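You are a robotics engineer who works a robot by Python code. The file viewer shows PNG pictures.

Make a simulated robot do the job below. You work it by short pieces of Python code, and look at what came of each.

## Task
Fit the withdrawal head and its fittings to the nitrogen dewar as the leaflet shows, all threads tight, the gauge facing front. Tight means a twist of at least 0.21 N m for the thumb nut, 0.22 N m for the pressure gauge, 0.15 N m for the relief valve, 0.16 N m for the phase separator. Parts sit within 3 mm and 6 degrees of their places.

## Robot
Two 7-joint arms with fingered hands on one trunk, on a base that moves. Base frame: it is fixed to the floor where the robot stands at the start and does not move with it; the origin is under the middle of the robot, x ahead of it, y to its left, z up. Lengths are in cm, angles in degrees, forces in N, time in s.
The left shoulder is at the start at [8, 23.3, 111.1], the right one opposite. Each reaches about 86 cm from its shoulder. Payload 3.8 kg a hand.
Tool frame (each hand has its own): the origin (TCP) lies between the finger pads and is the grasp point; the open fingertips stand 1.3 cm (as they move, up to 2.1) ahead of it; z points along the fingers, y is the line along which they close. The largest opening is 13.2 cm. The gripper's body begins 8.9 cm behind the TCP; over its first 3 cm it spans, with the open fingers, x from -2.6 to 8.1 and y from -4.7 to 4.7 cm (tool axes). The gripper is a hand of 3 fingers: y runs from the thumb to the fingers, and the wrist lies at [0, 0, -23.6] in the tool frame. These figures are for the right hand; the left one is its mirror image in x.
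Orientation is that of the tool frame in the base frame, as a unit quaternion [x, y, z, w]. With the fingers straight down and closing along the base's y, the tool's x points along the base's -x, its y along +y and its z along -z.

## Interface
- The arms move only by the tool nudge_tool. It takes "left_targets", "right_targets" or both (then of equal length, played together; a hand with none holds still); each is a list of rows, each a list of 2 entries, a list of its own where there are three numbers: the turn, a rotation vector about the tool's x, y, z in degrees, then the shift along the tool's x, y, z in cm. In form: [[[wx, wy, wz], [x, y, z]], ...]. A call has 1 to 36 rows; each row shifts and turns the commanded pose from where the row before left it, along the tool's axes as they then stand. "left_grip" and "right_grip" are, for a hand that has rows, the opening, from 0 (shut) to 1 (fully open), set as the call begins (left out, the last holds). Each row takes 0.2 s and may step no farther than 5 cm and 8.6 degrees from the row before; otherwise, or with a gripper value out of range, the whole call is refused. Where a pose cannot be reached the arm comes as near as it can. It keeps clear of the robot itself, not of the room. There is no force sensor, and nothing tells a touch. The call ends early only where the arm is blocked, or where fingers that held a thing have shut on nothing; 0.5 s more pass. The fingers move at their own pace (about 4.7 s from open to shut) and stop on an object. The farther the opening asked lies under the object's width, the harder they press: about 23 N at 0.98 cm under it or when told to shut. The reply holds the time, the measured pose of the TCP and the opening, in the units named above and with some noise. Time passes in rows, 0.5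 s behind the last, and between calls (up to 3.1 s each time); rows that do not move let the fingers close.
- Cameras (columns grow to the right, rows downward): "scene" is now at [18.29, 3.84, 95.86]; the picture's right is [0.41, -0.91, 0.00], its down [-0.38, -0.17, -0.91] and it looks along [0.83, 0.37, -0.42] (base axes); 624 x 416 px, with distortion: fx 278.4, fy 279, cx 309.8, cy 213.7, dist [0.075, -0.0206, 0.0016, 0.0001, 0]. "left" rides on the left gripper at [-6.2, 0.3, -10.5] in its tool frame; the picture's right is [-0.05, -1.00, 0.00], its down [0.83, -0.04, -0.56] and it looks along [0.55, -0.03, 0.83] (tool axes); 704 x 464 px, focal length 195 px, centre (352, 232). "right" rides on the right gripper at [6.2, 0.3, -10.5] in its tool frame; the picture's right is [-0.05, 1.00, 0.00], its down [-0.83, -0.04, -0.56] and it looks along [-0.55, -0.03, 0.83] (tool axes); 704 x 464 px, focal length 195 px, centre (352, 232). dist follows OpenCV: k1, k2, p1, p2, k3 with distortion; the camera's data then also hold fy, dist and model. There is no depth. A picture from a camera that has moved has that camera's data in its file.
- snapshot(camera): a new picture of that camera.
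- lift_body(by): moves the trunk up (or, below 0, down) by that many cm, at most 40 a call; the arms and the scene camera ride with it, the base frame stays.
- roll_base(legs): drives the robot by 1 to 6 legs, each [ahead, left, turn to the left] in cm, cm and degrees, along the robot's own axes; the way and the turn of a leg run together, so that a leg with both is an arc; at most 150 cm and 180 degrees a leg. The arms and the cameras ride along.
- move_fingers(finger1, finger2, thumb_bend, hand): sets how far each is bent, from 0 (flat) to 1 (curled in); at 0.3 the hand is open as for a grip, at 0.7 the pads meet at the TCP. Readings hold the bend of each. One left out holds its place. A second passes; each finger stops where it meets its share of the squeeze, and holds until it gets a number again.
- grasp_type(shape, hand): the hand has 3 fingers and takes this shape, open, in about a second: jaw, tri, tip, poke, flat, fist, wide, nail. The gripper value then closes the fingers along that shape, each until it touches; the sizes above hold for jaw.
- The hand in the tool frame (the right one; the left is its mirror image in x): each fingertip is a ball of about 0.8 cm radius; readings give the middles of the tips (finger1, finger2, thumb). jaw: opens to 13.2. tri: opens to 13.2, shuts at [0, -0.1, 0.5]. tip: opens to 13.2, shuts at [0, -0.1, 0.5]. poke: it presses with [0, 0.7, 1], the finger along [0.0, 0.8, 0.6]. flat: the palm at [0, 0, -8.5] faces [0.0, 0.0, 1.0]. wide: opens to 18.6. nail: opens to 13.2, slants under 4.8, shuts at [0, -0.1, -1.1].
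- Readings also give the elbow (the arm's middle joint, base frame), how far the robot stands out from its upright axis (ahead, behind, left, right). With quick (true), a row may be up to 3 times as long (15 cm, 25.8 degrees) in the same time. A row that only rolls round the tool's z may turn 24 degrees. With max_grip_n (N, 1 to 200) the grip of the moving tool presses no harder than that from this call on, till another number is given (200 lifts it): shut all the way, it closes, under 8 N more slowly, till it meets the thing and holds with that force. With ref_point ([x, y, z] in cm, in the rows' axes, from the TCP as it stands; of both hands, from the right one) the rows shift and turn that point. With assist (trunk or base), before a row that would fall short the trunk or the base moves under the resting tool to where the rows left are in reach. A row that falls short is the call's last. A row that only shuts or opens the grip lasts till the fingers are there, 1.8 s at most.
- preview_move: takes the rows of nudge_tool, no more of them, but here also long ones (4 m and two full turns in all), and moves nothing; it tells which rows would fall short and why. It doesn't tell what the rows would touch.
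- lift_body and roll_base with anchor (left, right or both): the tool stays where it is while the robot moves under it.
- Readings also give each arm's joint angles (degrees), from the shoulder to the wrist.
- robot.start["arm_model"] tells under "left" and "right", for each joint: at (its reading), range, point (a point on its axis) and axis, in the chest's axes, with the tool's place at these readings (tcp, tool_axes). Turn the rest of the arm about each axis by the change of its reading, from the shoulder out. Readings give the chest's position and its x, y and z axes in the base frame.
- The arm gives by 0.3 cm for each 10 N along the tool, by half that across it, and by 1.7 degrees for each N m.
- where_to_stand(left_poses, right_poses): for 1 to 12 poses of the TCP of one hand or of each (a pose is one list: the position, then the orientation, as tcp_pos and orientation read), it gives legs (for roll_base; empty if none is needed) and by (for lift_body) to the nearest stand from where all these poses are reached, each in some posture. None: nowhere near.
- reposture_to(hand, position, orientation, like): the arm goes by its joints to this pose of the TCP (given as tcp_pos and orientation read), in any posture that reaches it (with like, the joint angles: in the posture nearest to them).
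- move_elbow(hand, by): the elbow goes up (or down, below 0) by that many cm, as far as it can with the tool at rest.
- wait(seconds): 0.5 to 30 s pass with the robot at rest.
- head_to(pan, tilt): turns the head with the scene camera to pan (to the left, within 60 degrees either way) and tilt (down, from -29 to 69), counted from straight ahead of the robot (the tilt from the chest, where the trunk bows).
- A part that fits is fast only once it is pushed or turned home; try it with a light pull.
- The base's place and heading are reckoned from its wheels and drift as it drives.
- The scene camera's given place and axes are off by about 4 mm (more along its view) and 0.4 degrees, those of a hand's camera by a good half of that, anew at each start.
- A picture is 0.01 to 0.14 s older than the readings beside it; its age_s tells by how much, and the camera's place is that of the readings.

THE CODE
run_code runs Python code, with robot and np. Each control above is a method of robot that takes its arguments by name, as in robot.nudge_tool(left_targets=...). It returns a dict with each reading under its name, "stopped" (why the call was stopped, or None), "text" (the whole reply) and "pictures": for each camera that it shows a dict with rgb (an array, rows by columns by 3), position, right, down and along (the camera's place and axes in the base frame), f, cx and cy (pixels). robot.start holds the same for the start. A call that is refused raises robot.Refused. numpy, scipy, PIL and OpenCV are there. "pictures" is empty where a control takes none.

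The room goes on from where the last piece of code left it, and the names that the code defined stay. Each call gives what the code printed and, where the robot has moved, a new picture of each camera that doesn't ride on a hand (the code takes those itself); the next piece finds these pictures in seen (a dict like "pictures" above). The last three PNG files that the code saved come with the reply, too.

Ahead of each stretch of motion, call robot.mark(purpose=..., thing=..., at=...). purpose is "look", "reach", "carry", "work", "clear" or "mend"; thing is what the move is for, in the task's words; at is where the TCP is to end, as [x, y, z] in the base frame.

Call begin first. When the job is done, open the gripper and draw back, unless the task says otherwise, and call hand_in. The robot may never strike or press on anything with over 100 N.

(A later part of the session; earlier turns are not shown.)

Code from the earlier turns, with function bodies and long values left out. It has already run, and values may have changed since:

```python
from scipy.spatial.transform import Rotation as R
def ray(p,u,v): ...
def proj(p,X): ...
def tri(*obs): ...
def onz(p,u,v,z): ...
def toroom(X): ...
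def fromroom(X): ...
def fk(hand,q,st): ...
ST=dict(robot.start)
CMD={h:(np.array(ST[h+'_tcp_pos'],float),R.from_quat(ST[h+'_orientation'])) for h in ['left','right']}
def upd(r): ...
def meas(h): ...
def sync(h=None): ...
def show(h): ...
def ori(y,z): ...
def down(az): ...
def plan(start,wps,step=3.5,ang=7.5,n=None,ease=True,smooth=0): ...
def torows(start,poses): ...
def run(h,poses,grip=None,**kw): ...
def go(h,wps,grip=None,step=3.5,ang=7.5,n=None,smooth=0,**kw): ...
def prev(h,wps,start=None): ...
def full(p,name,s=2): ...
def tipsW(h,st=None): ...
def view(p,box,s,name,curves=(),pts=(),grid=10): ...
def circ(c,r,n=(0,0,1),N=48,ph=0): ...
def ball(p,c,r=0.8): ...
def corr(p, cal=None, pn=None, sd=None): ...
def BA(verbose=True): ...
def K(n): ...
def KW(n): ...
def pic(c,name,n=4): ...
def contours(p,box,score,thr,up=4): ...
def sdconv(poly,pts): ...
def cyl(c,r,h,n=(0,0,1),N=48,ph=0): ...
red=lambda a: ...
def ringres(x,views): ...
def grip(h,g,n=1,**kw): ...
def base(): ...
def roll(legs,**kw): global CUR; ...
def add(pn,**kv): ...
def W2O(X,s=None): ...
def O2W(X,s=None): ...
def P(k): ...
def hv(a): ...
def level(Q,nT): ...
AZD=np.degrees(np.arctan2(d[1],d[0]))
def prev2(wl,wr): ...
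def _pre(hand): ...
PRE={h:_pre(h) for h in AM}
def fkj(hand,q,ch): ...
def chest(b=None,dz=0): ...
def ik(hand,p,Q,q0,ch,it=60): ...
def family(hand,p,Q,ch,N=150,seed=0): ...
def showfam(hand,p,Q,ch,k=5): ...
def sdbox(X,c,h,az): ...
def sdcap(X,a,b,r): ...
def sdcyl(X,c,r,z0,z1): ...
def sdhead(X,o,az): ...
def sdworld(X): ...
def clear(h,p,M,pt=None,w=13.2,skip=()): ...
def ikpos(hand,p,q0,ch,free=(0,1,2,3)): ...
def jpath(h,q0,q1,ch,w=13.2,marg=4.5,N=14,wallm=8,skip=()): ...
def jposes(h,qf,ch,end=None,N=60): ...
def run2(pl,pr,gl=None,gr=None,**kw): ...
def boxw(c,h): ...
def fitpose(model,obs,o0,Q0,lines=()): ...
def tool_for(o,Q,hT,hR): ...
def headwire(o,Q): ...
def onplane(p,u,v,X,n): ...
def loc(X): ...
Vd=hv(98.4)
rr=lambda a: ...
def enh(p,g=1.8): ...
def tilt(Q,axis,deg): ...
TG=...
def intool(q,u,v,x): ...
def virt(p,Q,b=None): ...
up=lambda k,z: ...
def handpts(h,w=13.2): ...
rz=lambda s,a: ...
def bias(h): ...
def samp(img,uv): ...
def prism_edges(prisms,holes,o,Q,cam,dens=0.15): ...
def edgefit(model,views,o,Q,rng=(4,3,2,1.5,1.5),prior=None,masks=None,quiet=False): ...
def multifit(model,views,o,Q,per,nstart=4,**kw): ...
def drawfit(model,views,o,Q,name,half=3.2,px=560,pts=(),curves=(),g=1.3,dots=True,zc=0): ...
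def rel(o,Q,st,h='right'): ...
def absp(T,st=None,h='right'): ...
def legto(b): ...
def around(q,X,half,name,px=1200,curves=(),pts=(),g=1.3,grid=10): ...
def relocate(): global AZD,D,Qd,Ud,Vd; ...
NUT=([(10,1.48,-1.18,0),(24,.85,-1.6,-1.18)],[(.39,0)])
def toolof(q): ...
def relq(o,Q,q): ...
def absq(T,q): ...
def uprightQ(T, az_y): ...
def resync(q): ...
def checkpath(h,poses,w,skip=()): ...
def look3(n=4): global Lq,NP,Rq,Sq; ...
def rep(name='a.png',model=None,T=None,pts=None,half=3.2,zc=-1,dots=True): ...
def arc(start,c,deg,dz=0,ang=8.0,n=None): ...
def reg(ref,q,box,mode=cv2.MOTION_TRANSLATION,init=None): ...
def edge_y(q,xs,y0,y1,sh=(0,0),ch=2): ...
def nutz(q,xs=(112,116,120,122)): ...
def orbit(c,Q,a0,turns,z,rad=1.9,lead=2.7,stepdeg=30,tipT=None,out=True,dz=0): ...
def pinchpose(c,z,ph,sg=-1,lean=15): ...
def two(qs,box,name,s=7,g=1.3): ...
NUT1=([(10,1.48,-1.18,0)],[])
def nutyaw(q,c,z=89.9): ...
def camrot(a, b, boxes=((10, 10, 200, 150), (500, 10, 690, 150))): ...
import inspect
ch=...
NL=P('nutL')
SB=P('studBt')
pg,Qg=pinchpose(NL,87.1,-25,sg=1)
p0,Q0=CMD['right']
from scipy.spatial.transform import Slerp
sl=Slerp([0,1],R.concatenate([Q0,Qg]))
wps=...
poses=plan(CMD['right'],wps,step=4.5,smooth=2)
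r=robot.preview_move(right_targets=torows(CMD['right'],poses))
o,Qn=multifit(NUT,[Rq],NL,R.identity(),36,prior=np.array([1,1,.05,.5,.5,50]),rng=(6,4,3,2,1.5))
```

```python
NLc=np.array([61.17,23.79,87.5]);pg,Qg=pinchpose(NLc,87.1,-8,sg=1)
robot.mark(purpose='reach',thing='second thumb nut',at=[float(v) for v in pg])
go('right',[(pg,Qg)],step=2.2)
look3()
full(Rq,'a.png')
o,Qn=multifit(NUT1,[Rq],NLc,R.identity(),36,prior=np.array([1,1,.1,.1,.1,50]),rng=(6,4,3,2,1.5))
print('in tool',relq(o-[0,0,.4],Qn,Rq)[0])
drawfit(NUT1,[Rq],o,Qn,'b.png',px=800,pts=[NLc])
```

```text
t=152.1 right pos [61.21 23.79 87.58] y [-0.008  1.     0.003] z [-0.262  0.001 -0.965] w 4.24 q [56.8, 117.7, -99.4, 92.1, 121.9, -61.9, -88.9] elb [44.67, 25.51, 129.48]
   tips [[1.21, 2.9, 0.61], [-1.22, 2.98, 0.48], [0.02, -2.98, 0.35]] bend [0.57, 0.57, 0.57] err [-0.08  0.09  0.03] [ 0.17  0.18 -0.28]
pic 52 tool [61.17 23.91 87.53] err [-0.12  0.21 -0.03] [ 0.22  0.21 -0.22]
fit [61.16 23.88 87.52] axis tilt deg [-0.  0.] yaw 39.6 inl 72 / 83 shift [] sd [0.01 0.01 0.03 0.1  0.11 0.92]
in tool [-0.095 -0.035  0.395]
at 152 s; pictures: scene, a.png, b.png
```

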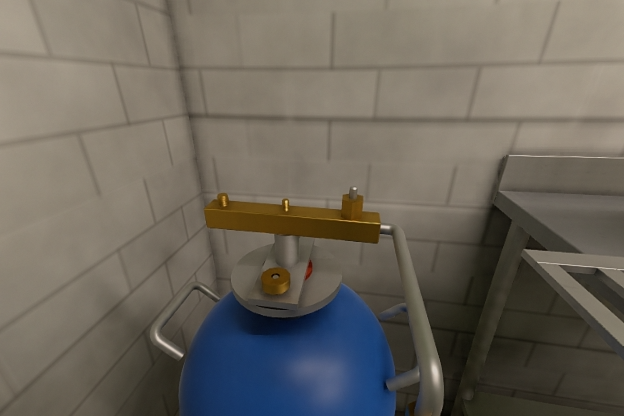

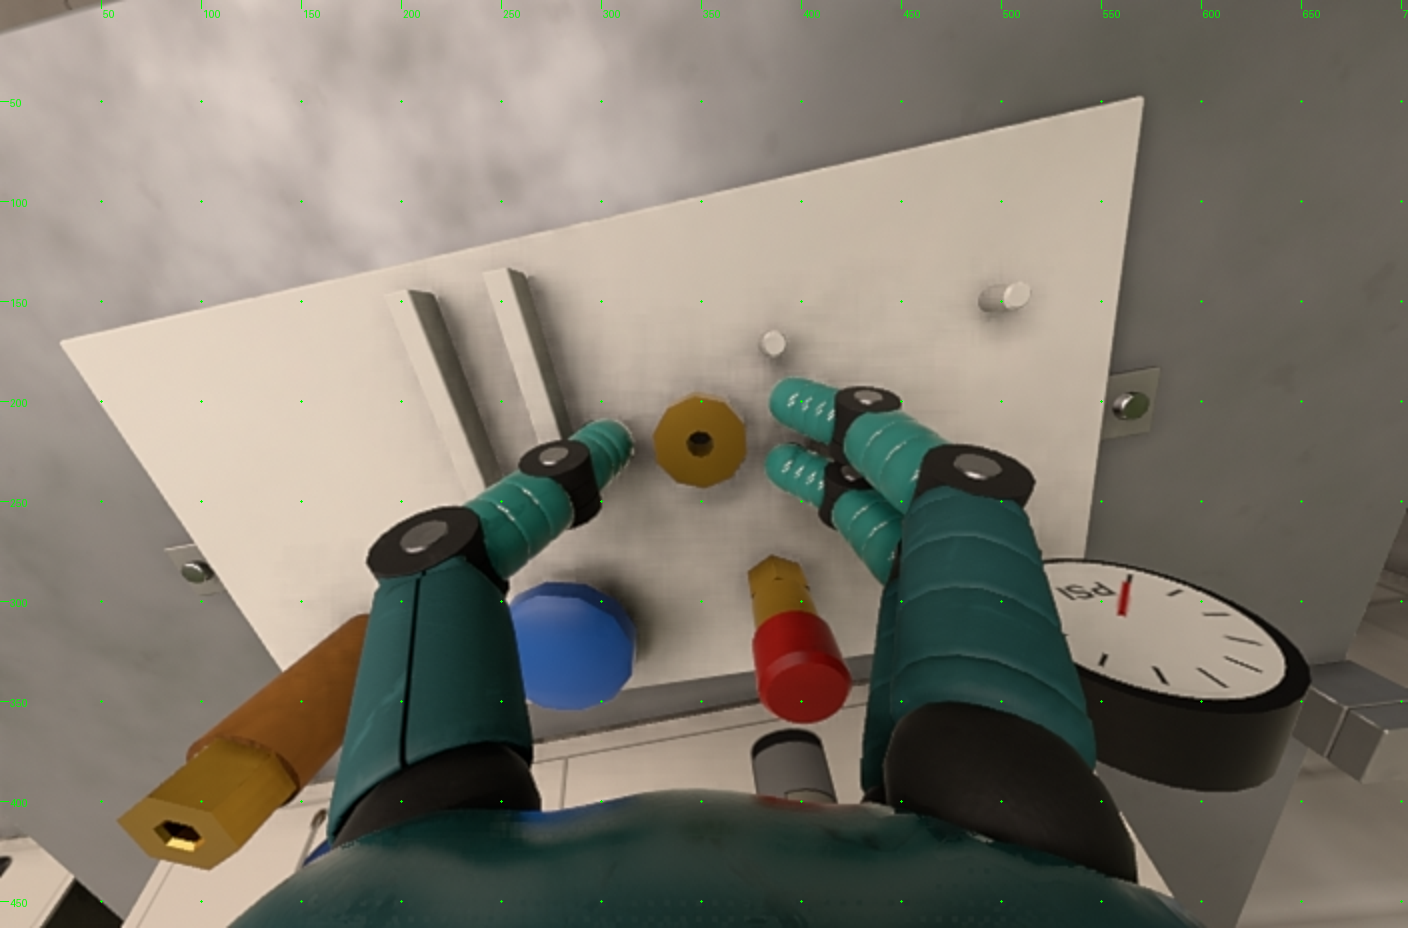

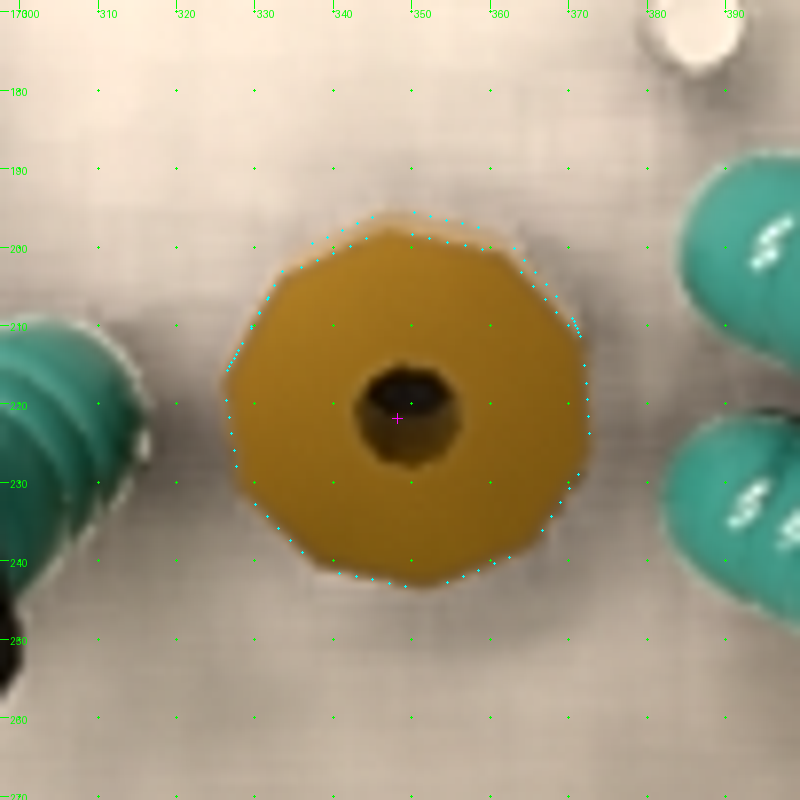

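```python
pg2=pg+Qg.apply([-.07,-.1,0])
go('right',[(pg2,Qg)],grip=0,n=1,max_grip_n=12)
grip('right',0,1,max_grip_n=12) if ST['right_gripper_width']>2.6 else None
look3()
o,Qn=multifit(NUT1,[Rq],NLc,R.identity(),36,prior=np.array([1,1,.1,3,3,50]),rng=(4,3,2,1.5))
print('in tool',relq(o-[0,0,.4],Qn,Rq)[0])
drawfit(NUT,[Rq],o,Qn,'b.png',px=800,pts=[NLc])
```

```text
t=152.8 right pos [61.27 23.76 87.63] y [-0.007  1.     0.005] z [-0.262  0.003 -0.965] w 3.27 q [56.8, 117.5, -99.4, 91.5, 122.2, -62.0, -89.3] elb [44.55, 25.68, 129.84]
   tips [[1.24, 2.36, 0.44], [-1.21, 2.51, 0.52], [0.07, -2.54, 0.4]] bend [0.61, 0.6, 0.6] err [-0.09  0.16  0.09] [ 0.29  0.18 -0.29]
t=153.7 right pos [61.27 23.73 87.62] y [-0.006  1.     0.003] z [-0.262  0.001 -0.965] w 2.38 q [56.8, 117.5, -99.4, 91.5, 122.2, -62.0, -89.2] elb [44.55, 25.68, 129.84]
   tips [[1.23, 1.91, 0.46], [-1.27, 1.91, 0.55], [-0.03, -2.02, 0.4]] bend [0.63, 0.63, 0.63] err [-0.09  0.13  0.08] [ 0.16  0.18 -0.39]
pic 53 tool [61.24 23.78 87.59] err [-0.13  0.17  0.05] [ 0.26  0.08 -0.44]
fit [61.09 23.87 87.56] axis tilt deg [-2.2  1.9] yaw 4.4 inl 49 / 51 shift [] sd [0.01 0.01 0.05 0.94 1.08 1.2 ]
in tool [0.034 0.097 0.445]
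at 154 s; pictures: scene, b.png
```

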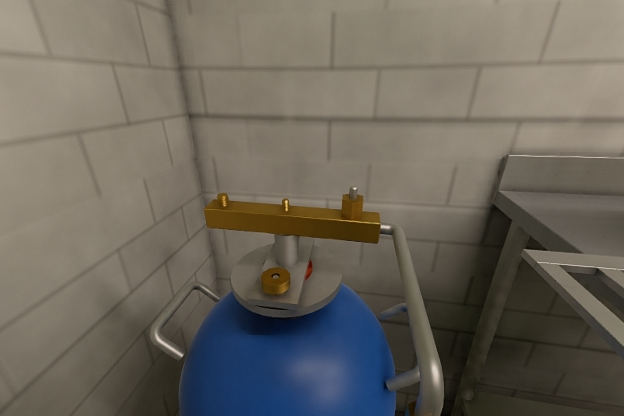

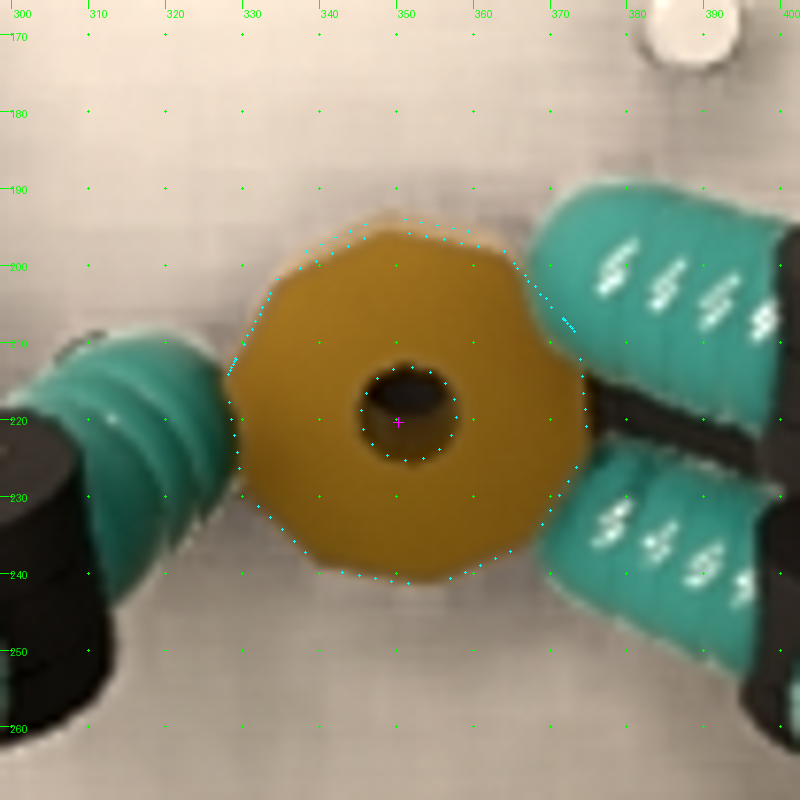

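```python
for ph in (42,36,30,-34,-40,-46):
    print(ph,[clear('right',*(lambda t:(t[0],t[1].as_matrix()))(pinchpose(SB,z,ph,sg=1)),None,2.3,skip=('studs','plate'))[0].item() for z in (97,95,94,93,92,91,90,89.55)])
ph,Qh=pinchpose(SB,92.2,38,sg=1)
p0,Q0=CMD['right'];sl=Slerp([0,1],R.concatenate([Q0,Qh]))
wps=[(p0+[0,0,3],Q0),(p0+[-1,2,10.5],Q0),(np.array([63,55,101.0]),sl(.4)),(np.array([68.5,86,100.0]),sl(.9)),(ph+[.6,0,4],Qh),(ph,Qh)]
poses=[[p0+[0,0,.6],Q0],[p0+[0,0,1.8],Q0]]+plan((p0+[0,0,1.8],Q0),wps,step=4.5,smooth=2)
print(len(poses));checkpath('right',poses,2.3,skip=('table',))
r=robot.preview_move(right_targets=torows(CMD['right'],poses));print(r['text'])
look3();drawfit(NUT,[Rq],o,Qn,'b.png',px=800,pts=[NLc])
```

```text
42 [2.0, 1.0, 0.7, 0.5, 0.4, 0.3, 0.2, 0.1]
36 [2.1, 1.0, 0.9, 0.7, 0.6, 0.5, 0.5, 0.5]
30 [2.2, 1.1, 1.0, 0.9, 0.8, 0.8, 0.8, 0.8]
-34 [2.5, 1.7, 1.7, 1.6, 1.5, 1.3, 1.1, 1.1]
-40 [2.4, 1.6, 1.5, 1.3, 1.2, 0.9, 0.6, 0.6]
-46 [2.2, 1.4, 1.3, 1.1, 0.9, 0.5, 0.1, 0.1]
22
min clearance (np.float64(0.5), 'bar') [np.float64(3.3), np.float64(3.3), np.float64(3.4), np.float64(4.0), np.float64(4.7), np.float64(4.7), np.float64(3.8), np.float64(3.6), np.float64(5.5), np.float64(8.3), np.float64(10.3), np.float64(10.4), np.float64(10.4), np.float64(10.6), np.float64(8.8), np.float64(6.0), np.float64(3.7), np.float64(1.6), np.float64(1.5), np.float64(2.3), np.float64(1.2), np.float64(0.5)]
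every row is in reach
right fingertips at the last pose, as now bent (base frame): [[64.8, 92.6, 92.5], [66.4, 94.3, 91.8], [68.4, 90.8, 92.3]]
pic 54 tool [61.24 23.78 87.59] err [-0.13  0.17  0.05] [ 0.26  0.08 -0.44]
at 154 s; pictures: scene, b.png
```

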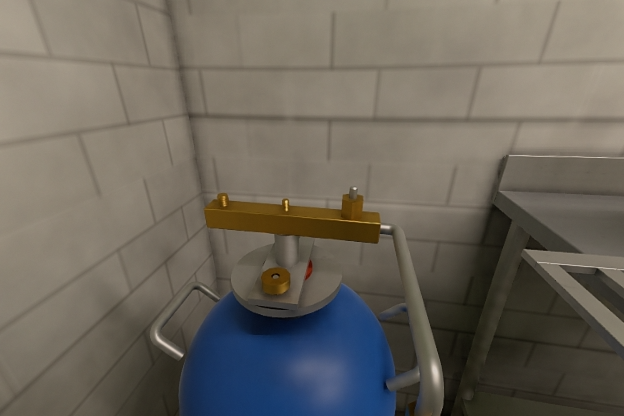

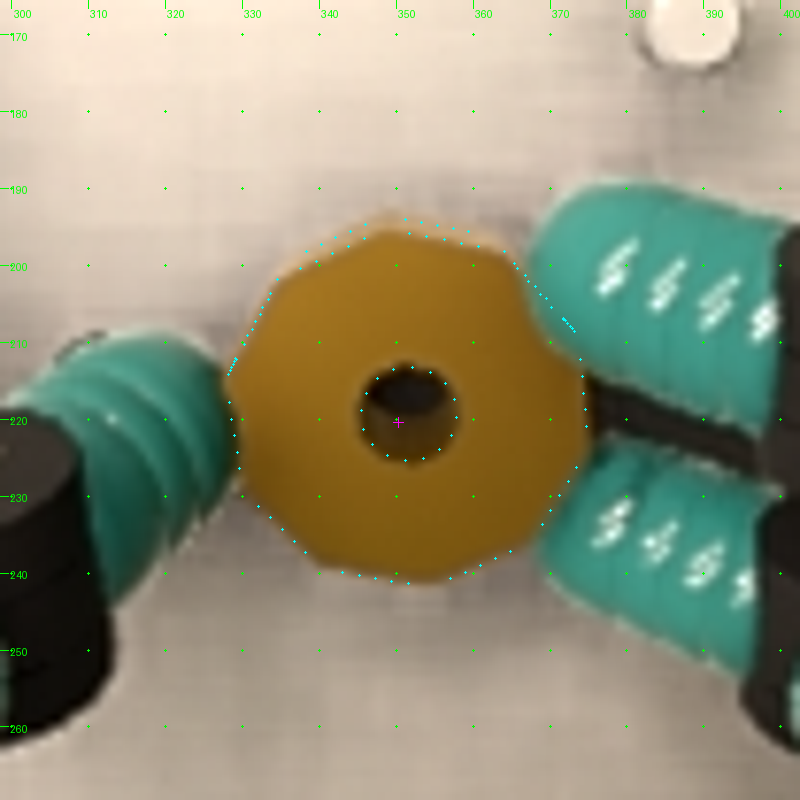

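```python
ph,Qh=pinchpose(SB,92.2,36,sg=1)
hov=ph+1.7*hv(AZD+36)+[0,0,3.0]
robot.mark(purpose='carry',thing='second thumb nut',at=[float(v) for v in pinchpose(SB,90.0,36,sg=1)[0]])
p0,Q0=CMD['right'];sl=Slerp([0,1],R.concatenate([Q0,Qh]))
r=run('right',[[p0,Q0],[p0+[0,0,.4],Q0],[p0+[0,0,1.2],Q0],[p0+[0,0,2.2],Q0]]);show('right')
Rq=pic('right','R54b')
if not r['stopped'] and ST['right_gripper_width']>1.9:
    wps=[(p0+[-1,2,11],Q0),(np.array([63,55,101.5]),sl(.4)),(np.array([69.5,86,100.5]),sl(.9)),(hov,Qh)]
    poses=plan(CMD['right'],wps,step=4.5,smooth=2);checkpath('right',poses,2.3,skip=('table',))
    run('right',poses);show('right');look3()
    full(Rq,'a.png');view(enh(Lq,1.3),(25,10,265,190),6,'b.png',pts=[SB])
```

```text
t=155.0 right pos [61.25 23.61 89.75] y [-0.006  1.     0.001] z [-0.262 -0.001 -0.965] w 2.25 q [57.5, 120.1, -97.2, 92.5, 121.6, -65.3, -89.0] elb [43.56, 25.17, 130.48]
   tips [[1.23, 1.91, 0.46], [-1.27, 1.91, 0.55], [0.0, -1.87, 0.41]] bend [0.63, 0.64, 0.63] err [-0.11  0.01  0.01] [ 0.04  0.17 -0.38]
min clearance (np.float64(2.0), 'valve') [np.float64(3.5), np.float64(4.2), np.float64(5.0), np.float64(4.6), np.float64(3.7), np.float64(3.9), np.float64(6.1), np.float64(9.0), np.float64(10.8), np.float64(10.9), np.float64(11.0), np.float64(11.2), np.float64(8.2), np.float64(6.0), np.float64(3.6), np.float64(2.0), np.float64(3.2), np.float64(3.0), np.float64(2.4)]
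t=159.3 right pos [68.15 93.34 95.82] y [-0.7    0.714  0.001] z [-0.185 -0.181 -0.966] w 2.26 q [95.9, 19.3, -73.2, 36.8, 95.0, -102.8, -67.9] elb [57.95, 71.79, 118.95]
   tips [[1.17, 1.76, 0.45], [-1.21, 1.82, 0.49], [0.05, -2.0, 0.4]] bend [0.64, 0.64, 0.63] err [-0.07 -0.11  0.17] [ 0.03  0.03 -0.28]
pic 55 tool [68.19 93.27 95.77] err [-0.04 -0.18  0.12] [-0.07 -0.09 -0.25]
at 159 s; pictures: scene, a.png, b.png
```

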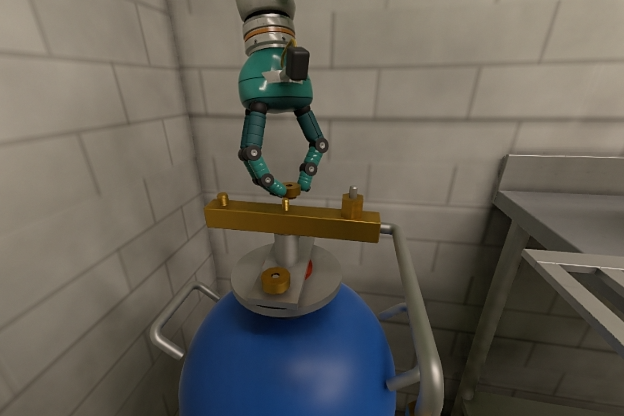

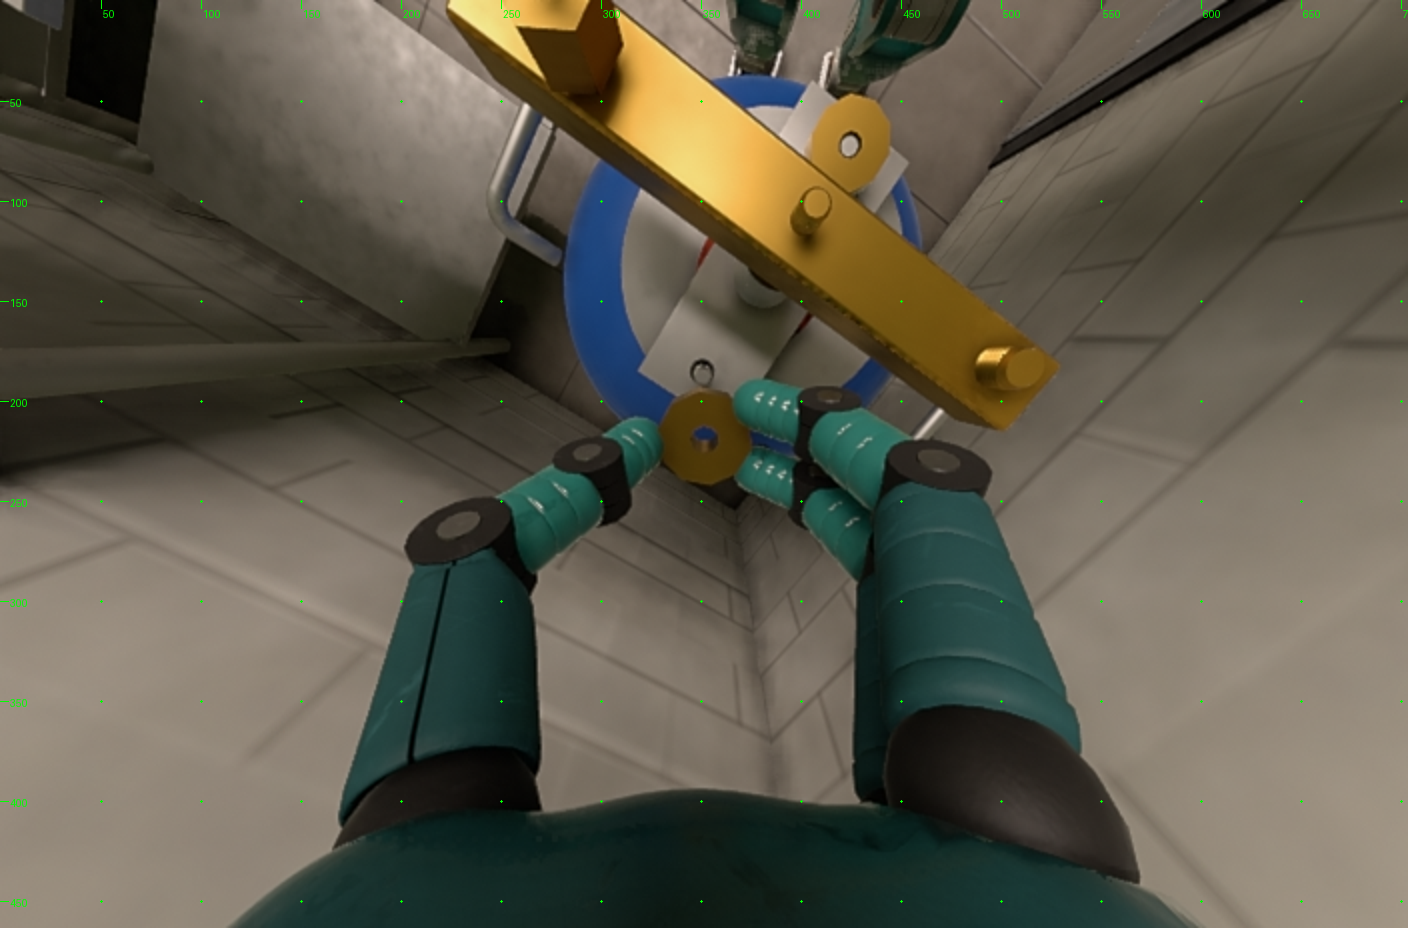

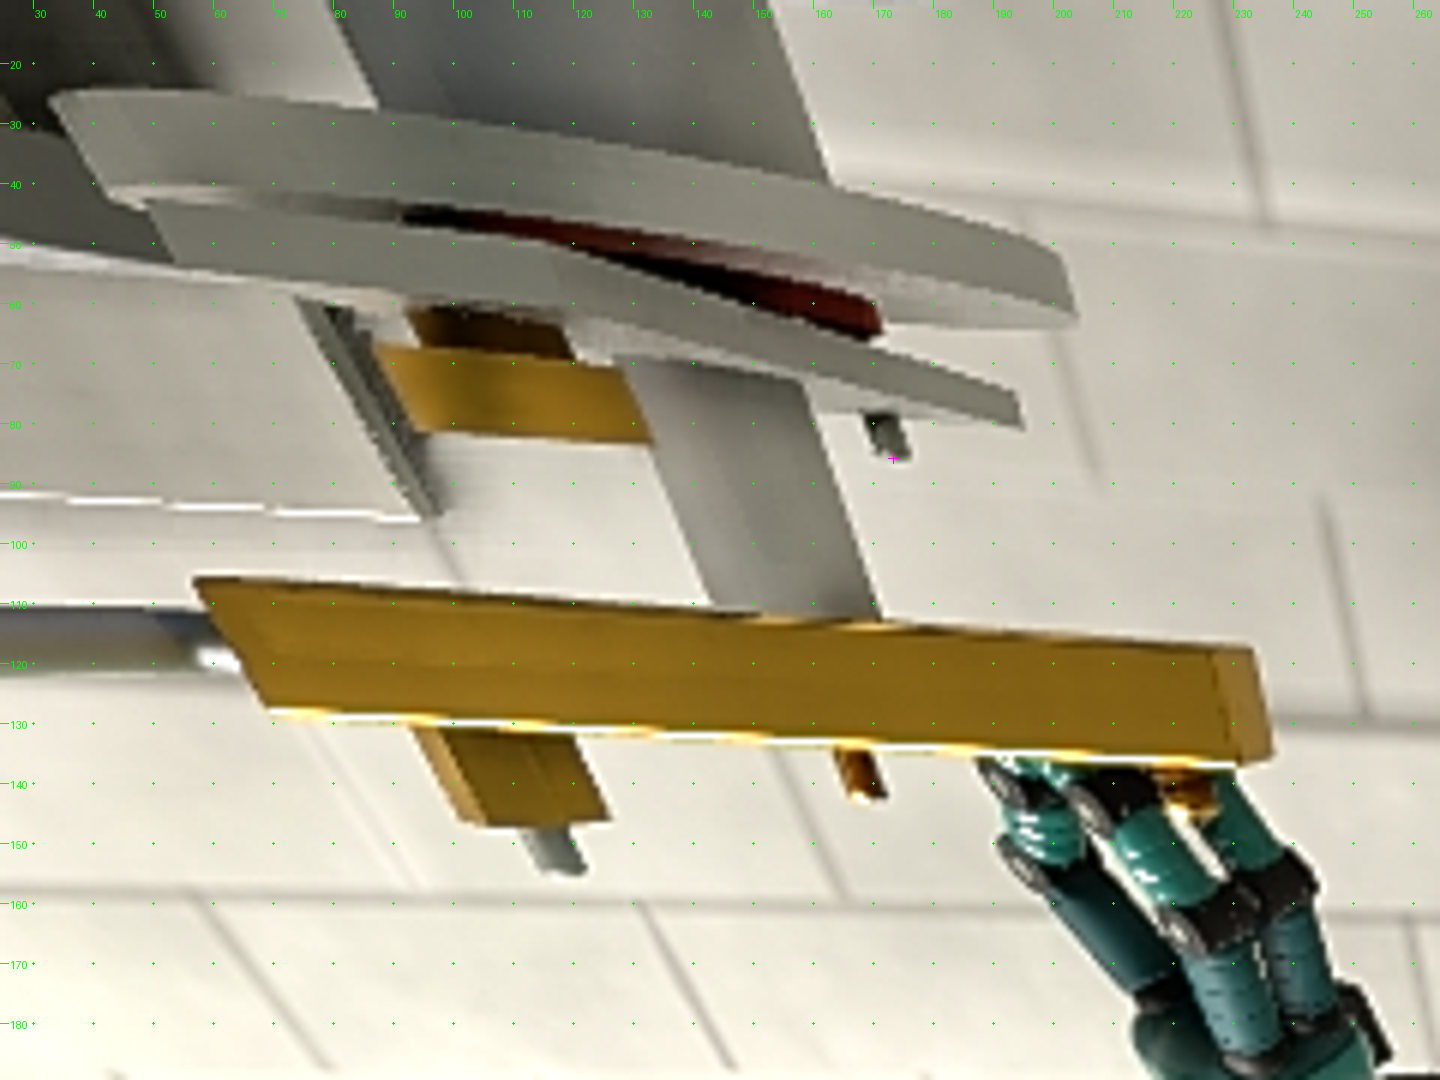

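```python
T0=relq(o,Qn,K('R53'));o1,Q1=absq(T0,Rq)
o1,Q1=multifit(NUT,[Rq,Sq],o1,Q1,36,nstart=2,prior=np.array([.3,.3,.3,8,8,50]),rng=(3,2,1.5,1.5))
drawfit(NUT,[Rq,Sq],o1,Q1,'a.png',px=800,pts=[SB],curves=[circ(SB,.3)],g=1.8)
view(enh(Rq,2.0),(330,172,375,232),18,'b.png',pts=[SB],curves=[Q1.apply(circ([0,0,-1.6],.39))+o1,Q1.apply(circ([0,0,0],.39))+o1],grid=5)
```

```text
fit [67.98 93.24 95.88] axis tilt deg [-1. -0.] yaw 49.1 inl 81 / 101 shift [0.  0.9] sd [0.01 0.01 0.04 0.86 1.04 1.24]
at 159 s; pictures: a.png, b.png
```

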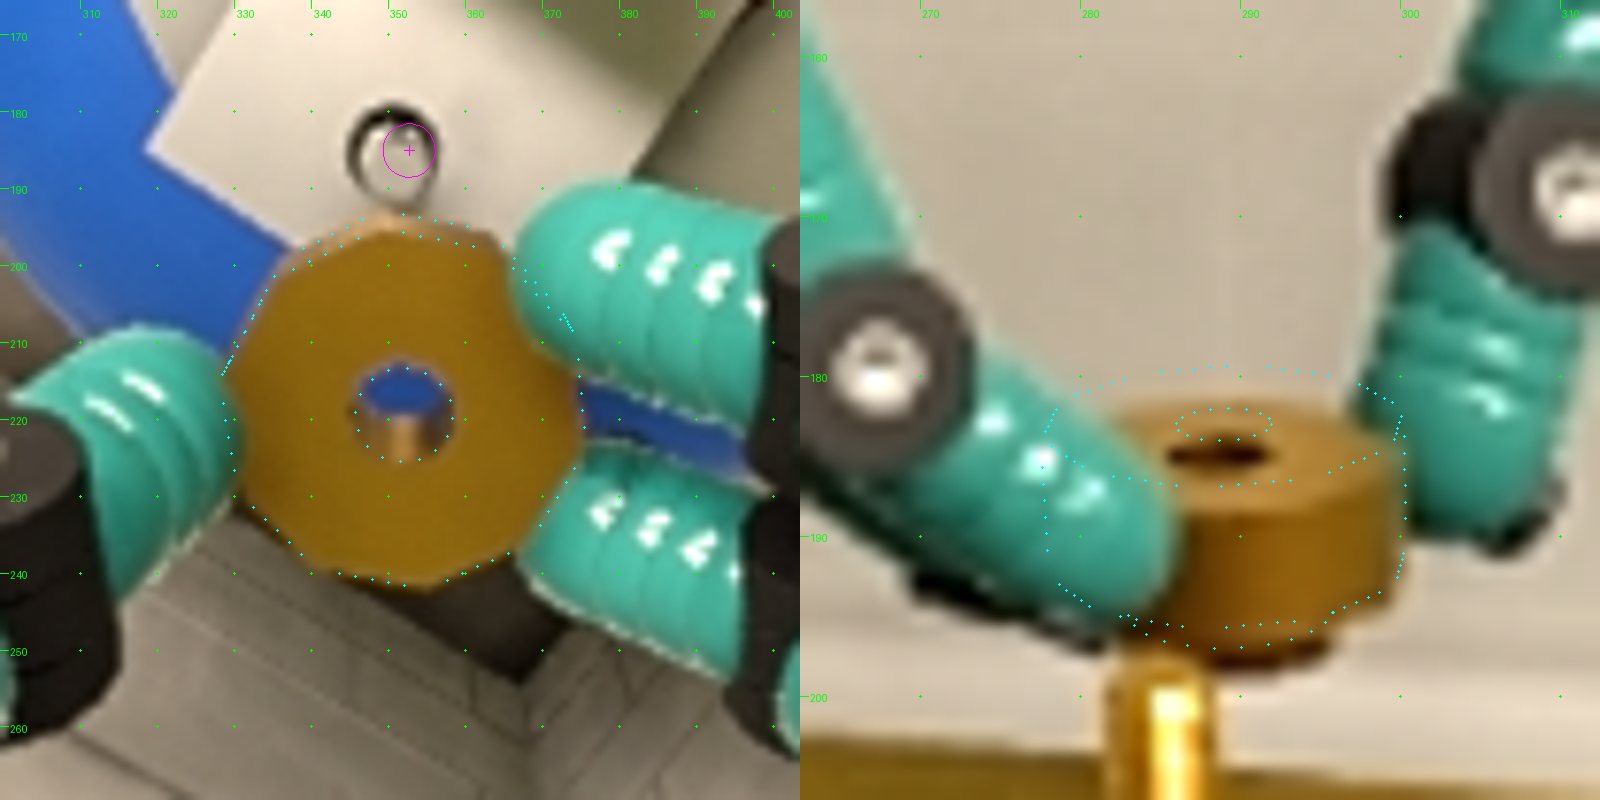

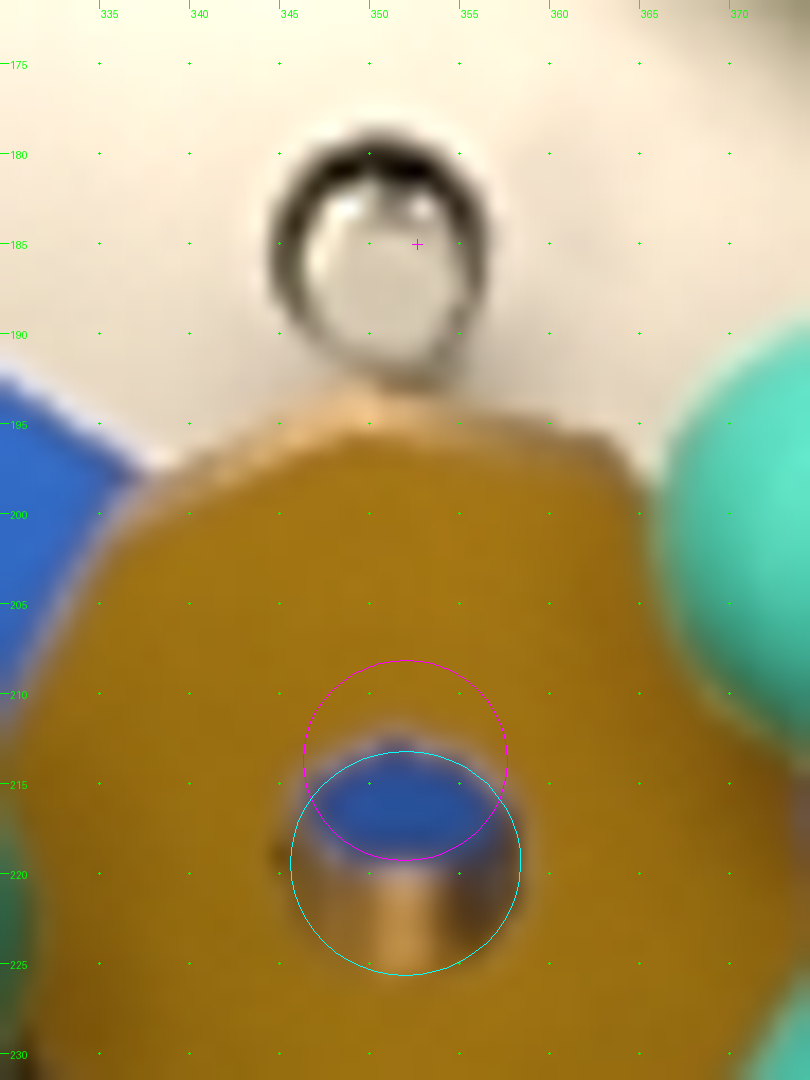

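```python
sb=onz(Rq,350.7,188.0,89.85);print(sb,SB)
d=np.r_[(sb-o1)[:2],(89.85+1.6+.6)-o1[2]];print(d)
p,Q=CMD['right'];poses=plan(CMD['right'],[(p+d*[.6,.6,.55],Q),(p+d,Q)],step=2);checkpath('right',poses,2.3,skip=('studs',))
run('right',poses);show('right');look3()
TB=relq(o1,Q1,K('R55'));o2,Q2=absq(TB,Rq);print(o2)
drawfit(NUT,[Rq,Lq],o2,Q2,'a.png',px=900,pts=[SB],g=1.6,zc=-1)
```

```text
[67.16 92.26 89.85] [66.867 92.236 89.712]
[-0.817 -0.983 -3.83 ]
min clearance (np.float64(1.0), 'bar') [np.float64(2.1), np.float64(1.6), np.float64(1.2), np.float64(1.0)]
t=160.5 right pos [67.37 92.28 91.79] y [-0.7    0.714 -0.001] z [-0.182 -0.179 -0.967] w 2.31 q [91.0, 22.0, -73.2, 44.9, 93.4, -99.4, -64.0] elb [59.02, 69.37, 117.05]
   tips [[1.21, 1.9, 0.42], [-1.18, 1.93, 0.39], [0.05, -2.0, 0.4]] bend [0.64, 0.64, 0.63] err [-0.04 -0.19 -0.03] [ 0.12 -0.18 -0.27]
pic 56 tool [67.31 92.33 91.85] err [-0.1  -0.14  0.02] [ 0.06 -0.12 -0.27]
[67.095 92.298 91.956]
at 161 s; pictures: scene, a.png
```

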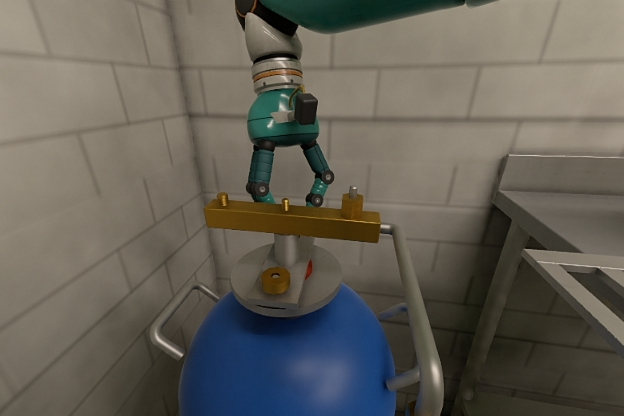

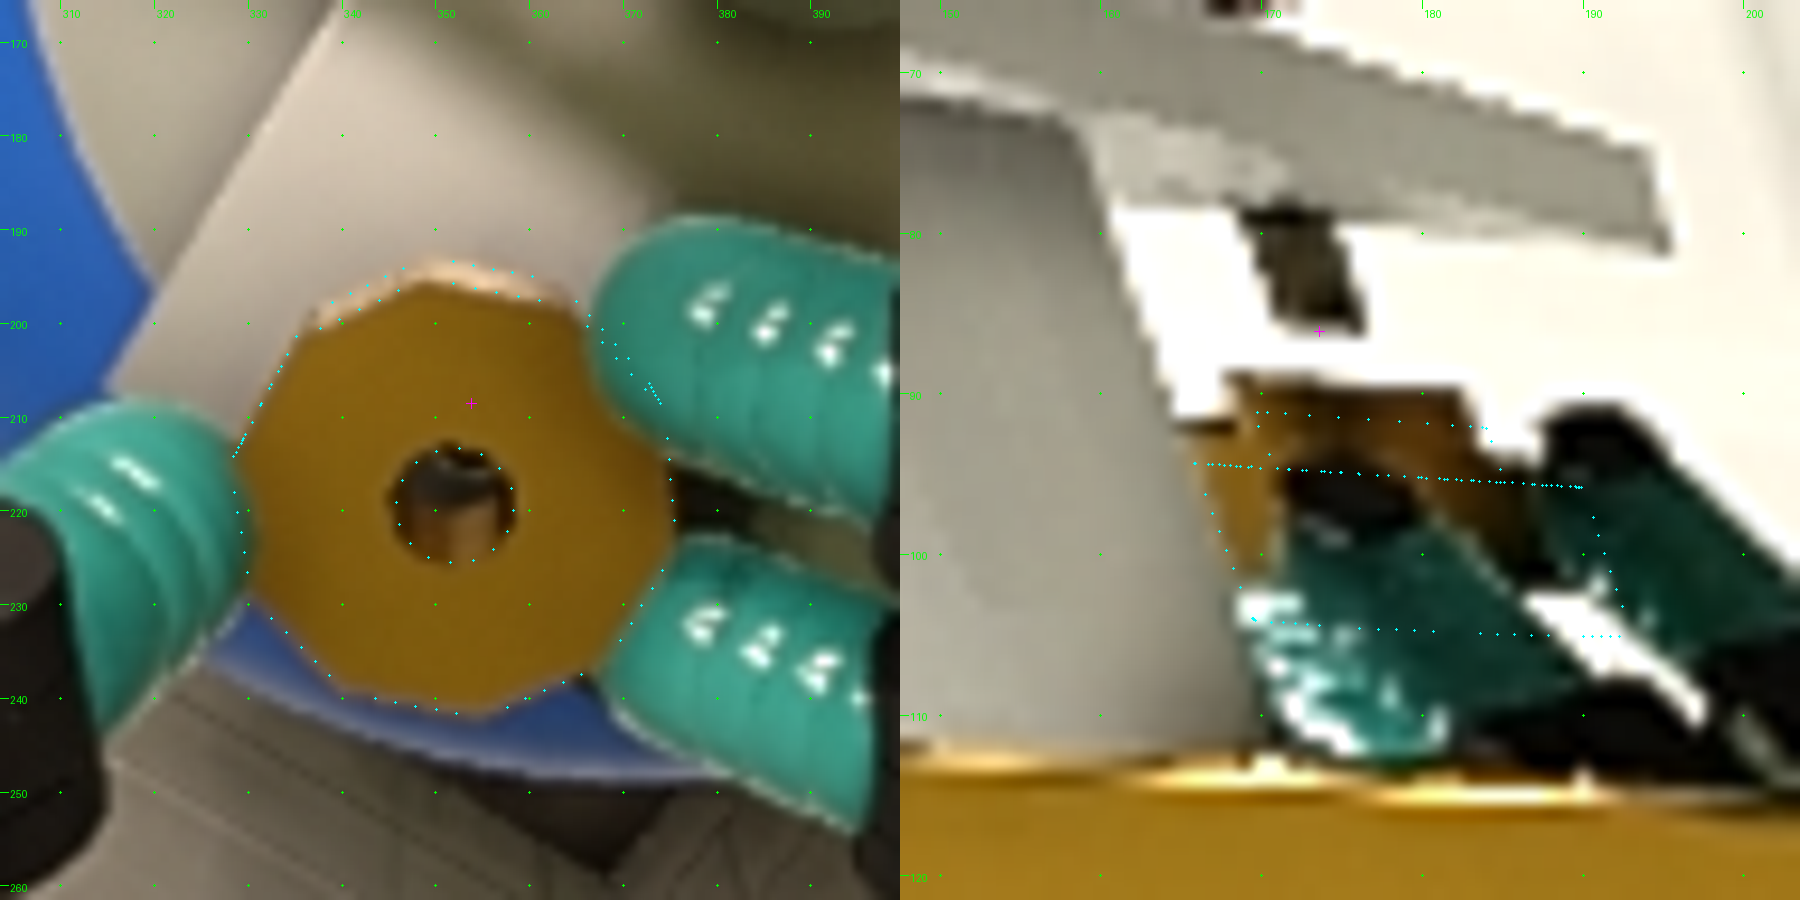

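```python
st=o2+Q2.apply([0,0,-1.97])
view(enh(Rq,3.5),(340,206,364,230),36,'a.png',curves=[Q2.apply(circ([0,0,-1.6],.39))+o2,Q2.apply(circ([0,0,0],.39))+o2,circ(st,.33),circ(st-[0,0,.95],.5)],grid=2)
around(K('R55'),SB-[0,0,.95],3.6,'b.png',px=900,g=1.5,grid=5)
around(Rq,SB-[0,0,.95],3.6,'c.png',px=900,g=2,grid=5)
```

```text
at 161 s; pictures: a.png, b.png, c.png
```

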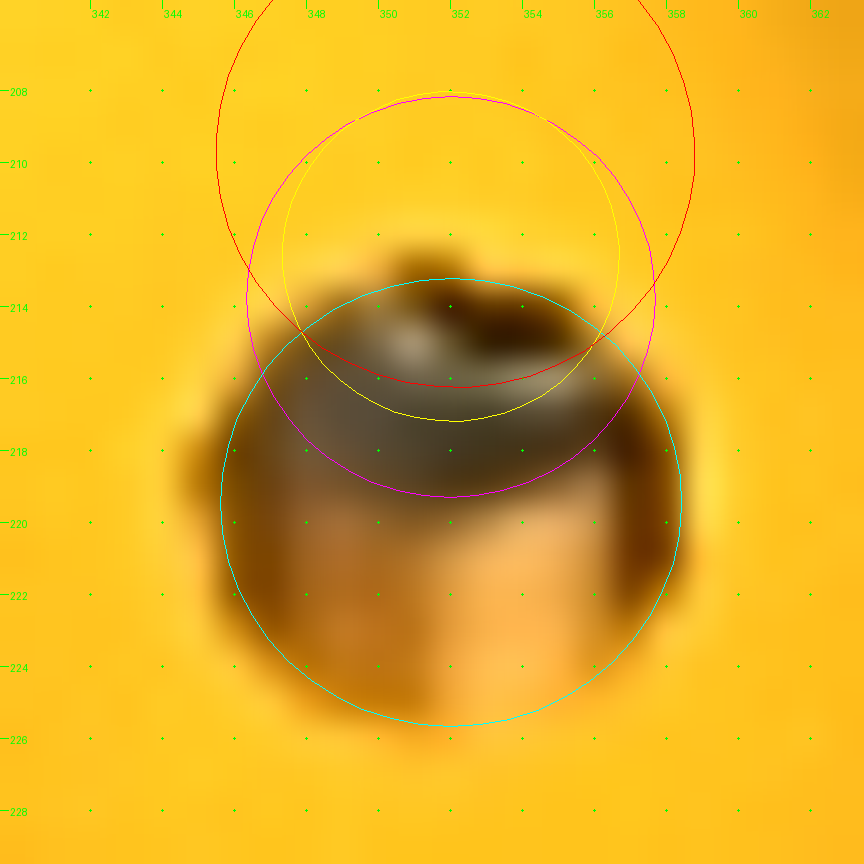

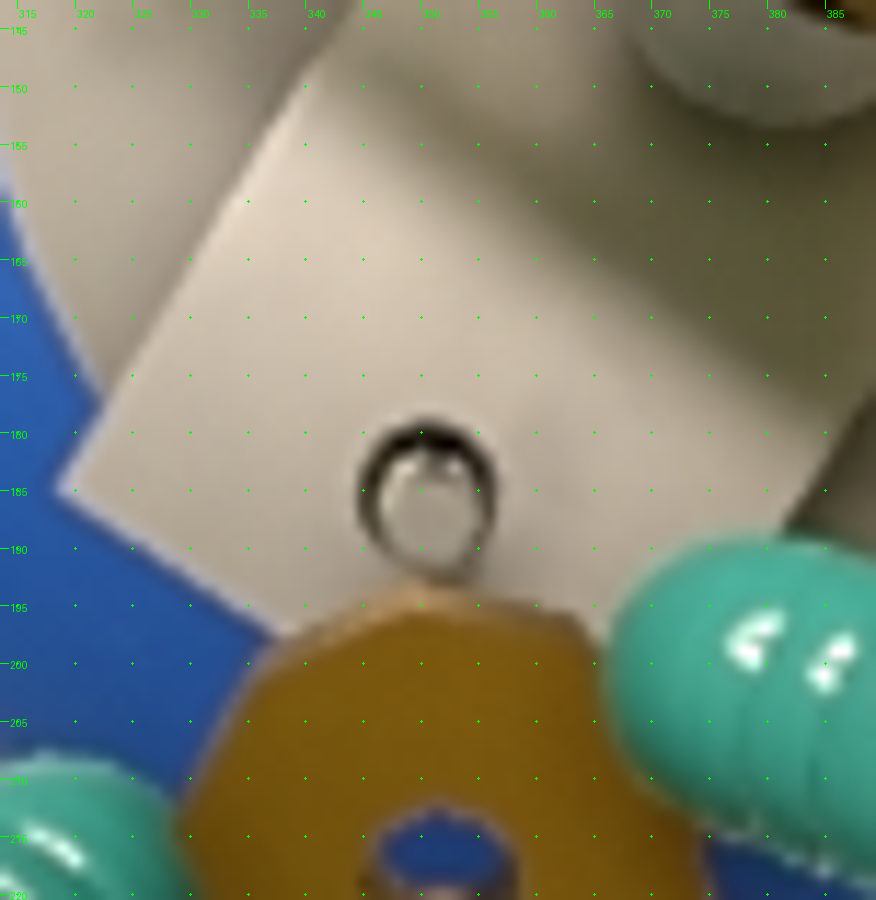

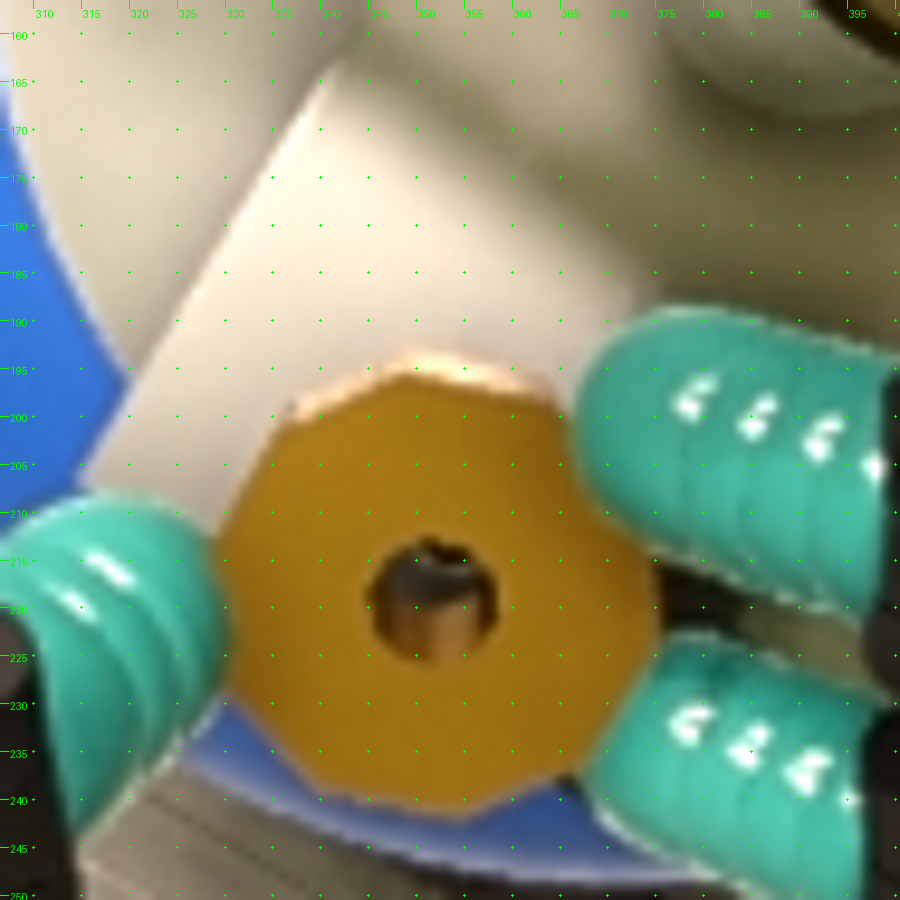

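```python
q5=K('R55');zp=89.0
e5=[onz(q5,*uv,zp) for uv in[(318.3,185.0),(340.5,149.0)]];e6=[onz(Rq,*uv,zp) for uv in[(315,206.5),(341,163.5)]]
print([round((e-sb)@Vd,2) for e in e5],[round((e-o2)@Vd,2) for e in e6])
p,Q=CMD['right'];p1=p-.08*hv(AZD+36)+.04*hv(AZD+126)
run('right',[[p1-[0,0,.15],Q],[p1-[0,0,.45],Q],[p1-[0,0,.75],Q],[p1-[0,0,1.05],Q]]);show('right');look3()
o2,Q2=absq(TB,Rq);print(o2)
drawfit(NUT,[Rq,Lq],o2,Q2,'a.png',px=900,pts=[SB],g=1.6,zc=-1)
```

```text
[np.float64(-2.61), np.float64(-2.52)] [np.float64(-2.47), np.float64(-2.45)]
t=161.8 right pos [67.31 92.41 90.8 ] y [-0.699  0.715 -0.   ] z [-0.184 -0.18  -0.966] w 2.31 q [91.1, 21.6, -75.5, 44.1, 95.0, -97.7, -64.4] elb [58.72, 69.82, 116.87]
   tips [[1.21, 1.9, 0.42], [-1.18, 1.93, 0.39], [0.05, -2.0, 0.4]] bend [0.64, 0.64, 0.63] err [-0.01 -0.03  0.03] [ 0.06 -0.08 -0.38]
pic 57 tool [67.36 92.37 90.76] err [ 0.03 -0.07 -0.02] [ 0.01 -0.13 -0.22]
[67.145 92.34  90.864]
at 162 s; pictures: scene, a.png
```

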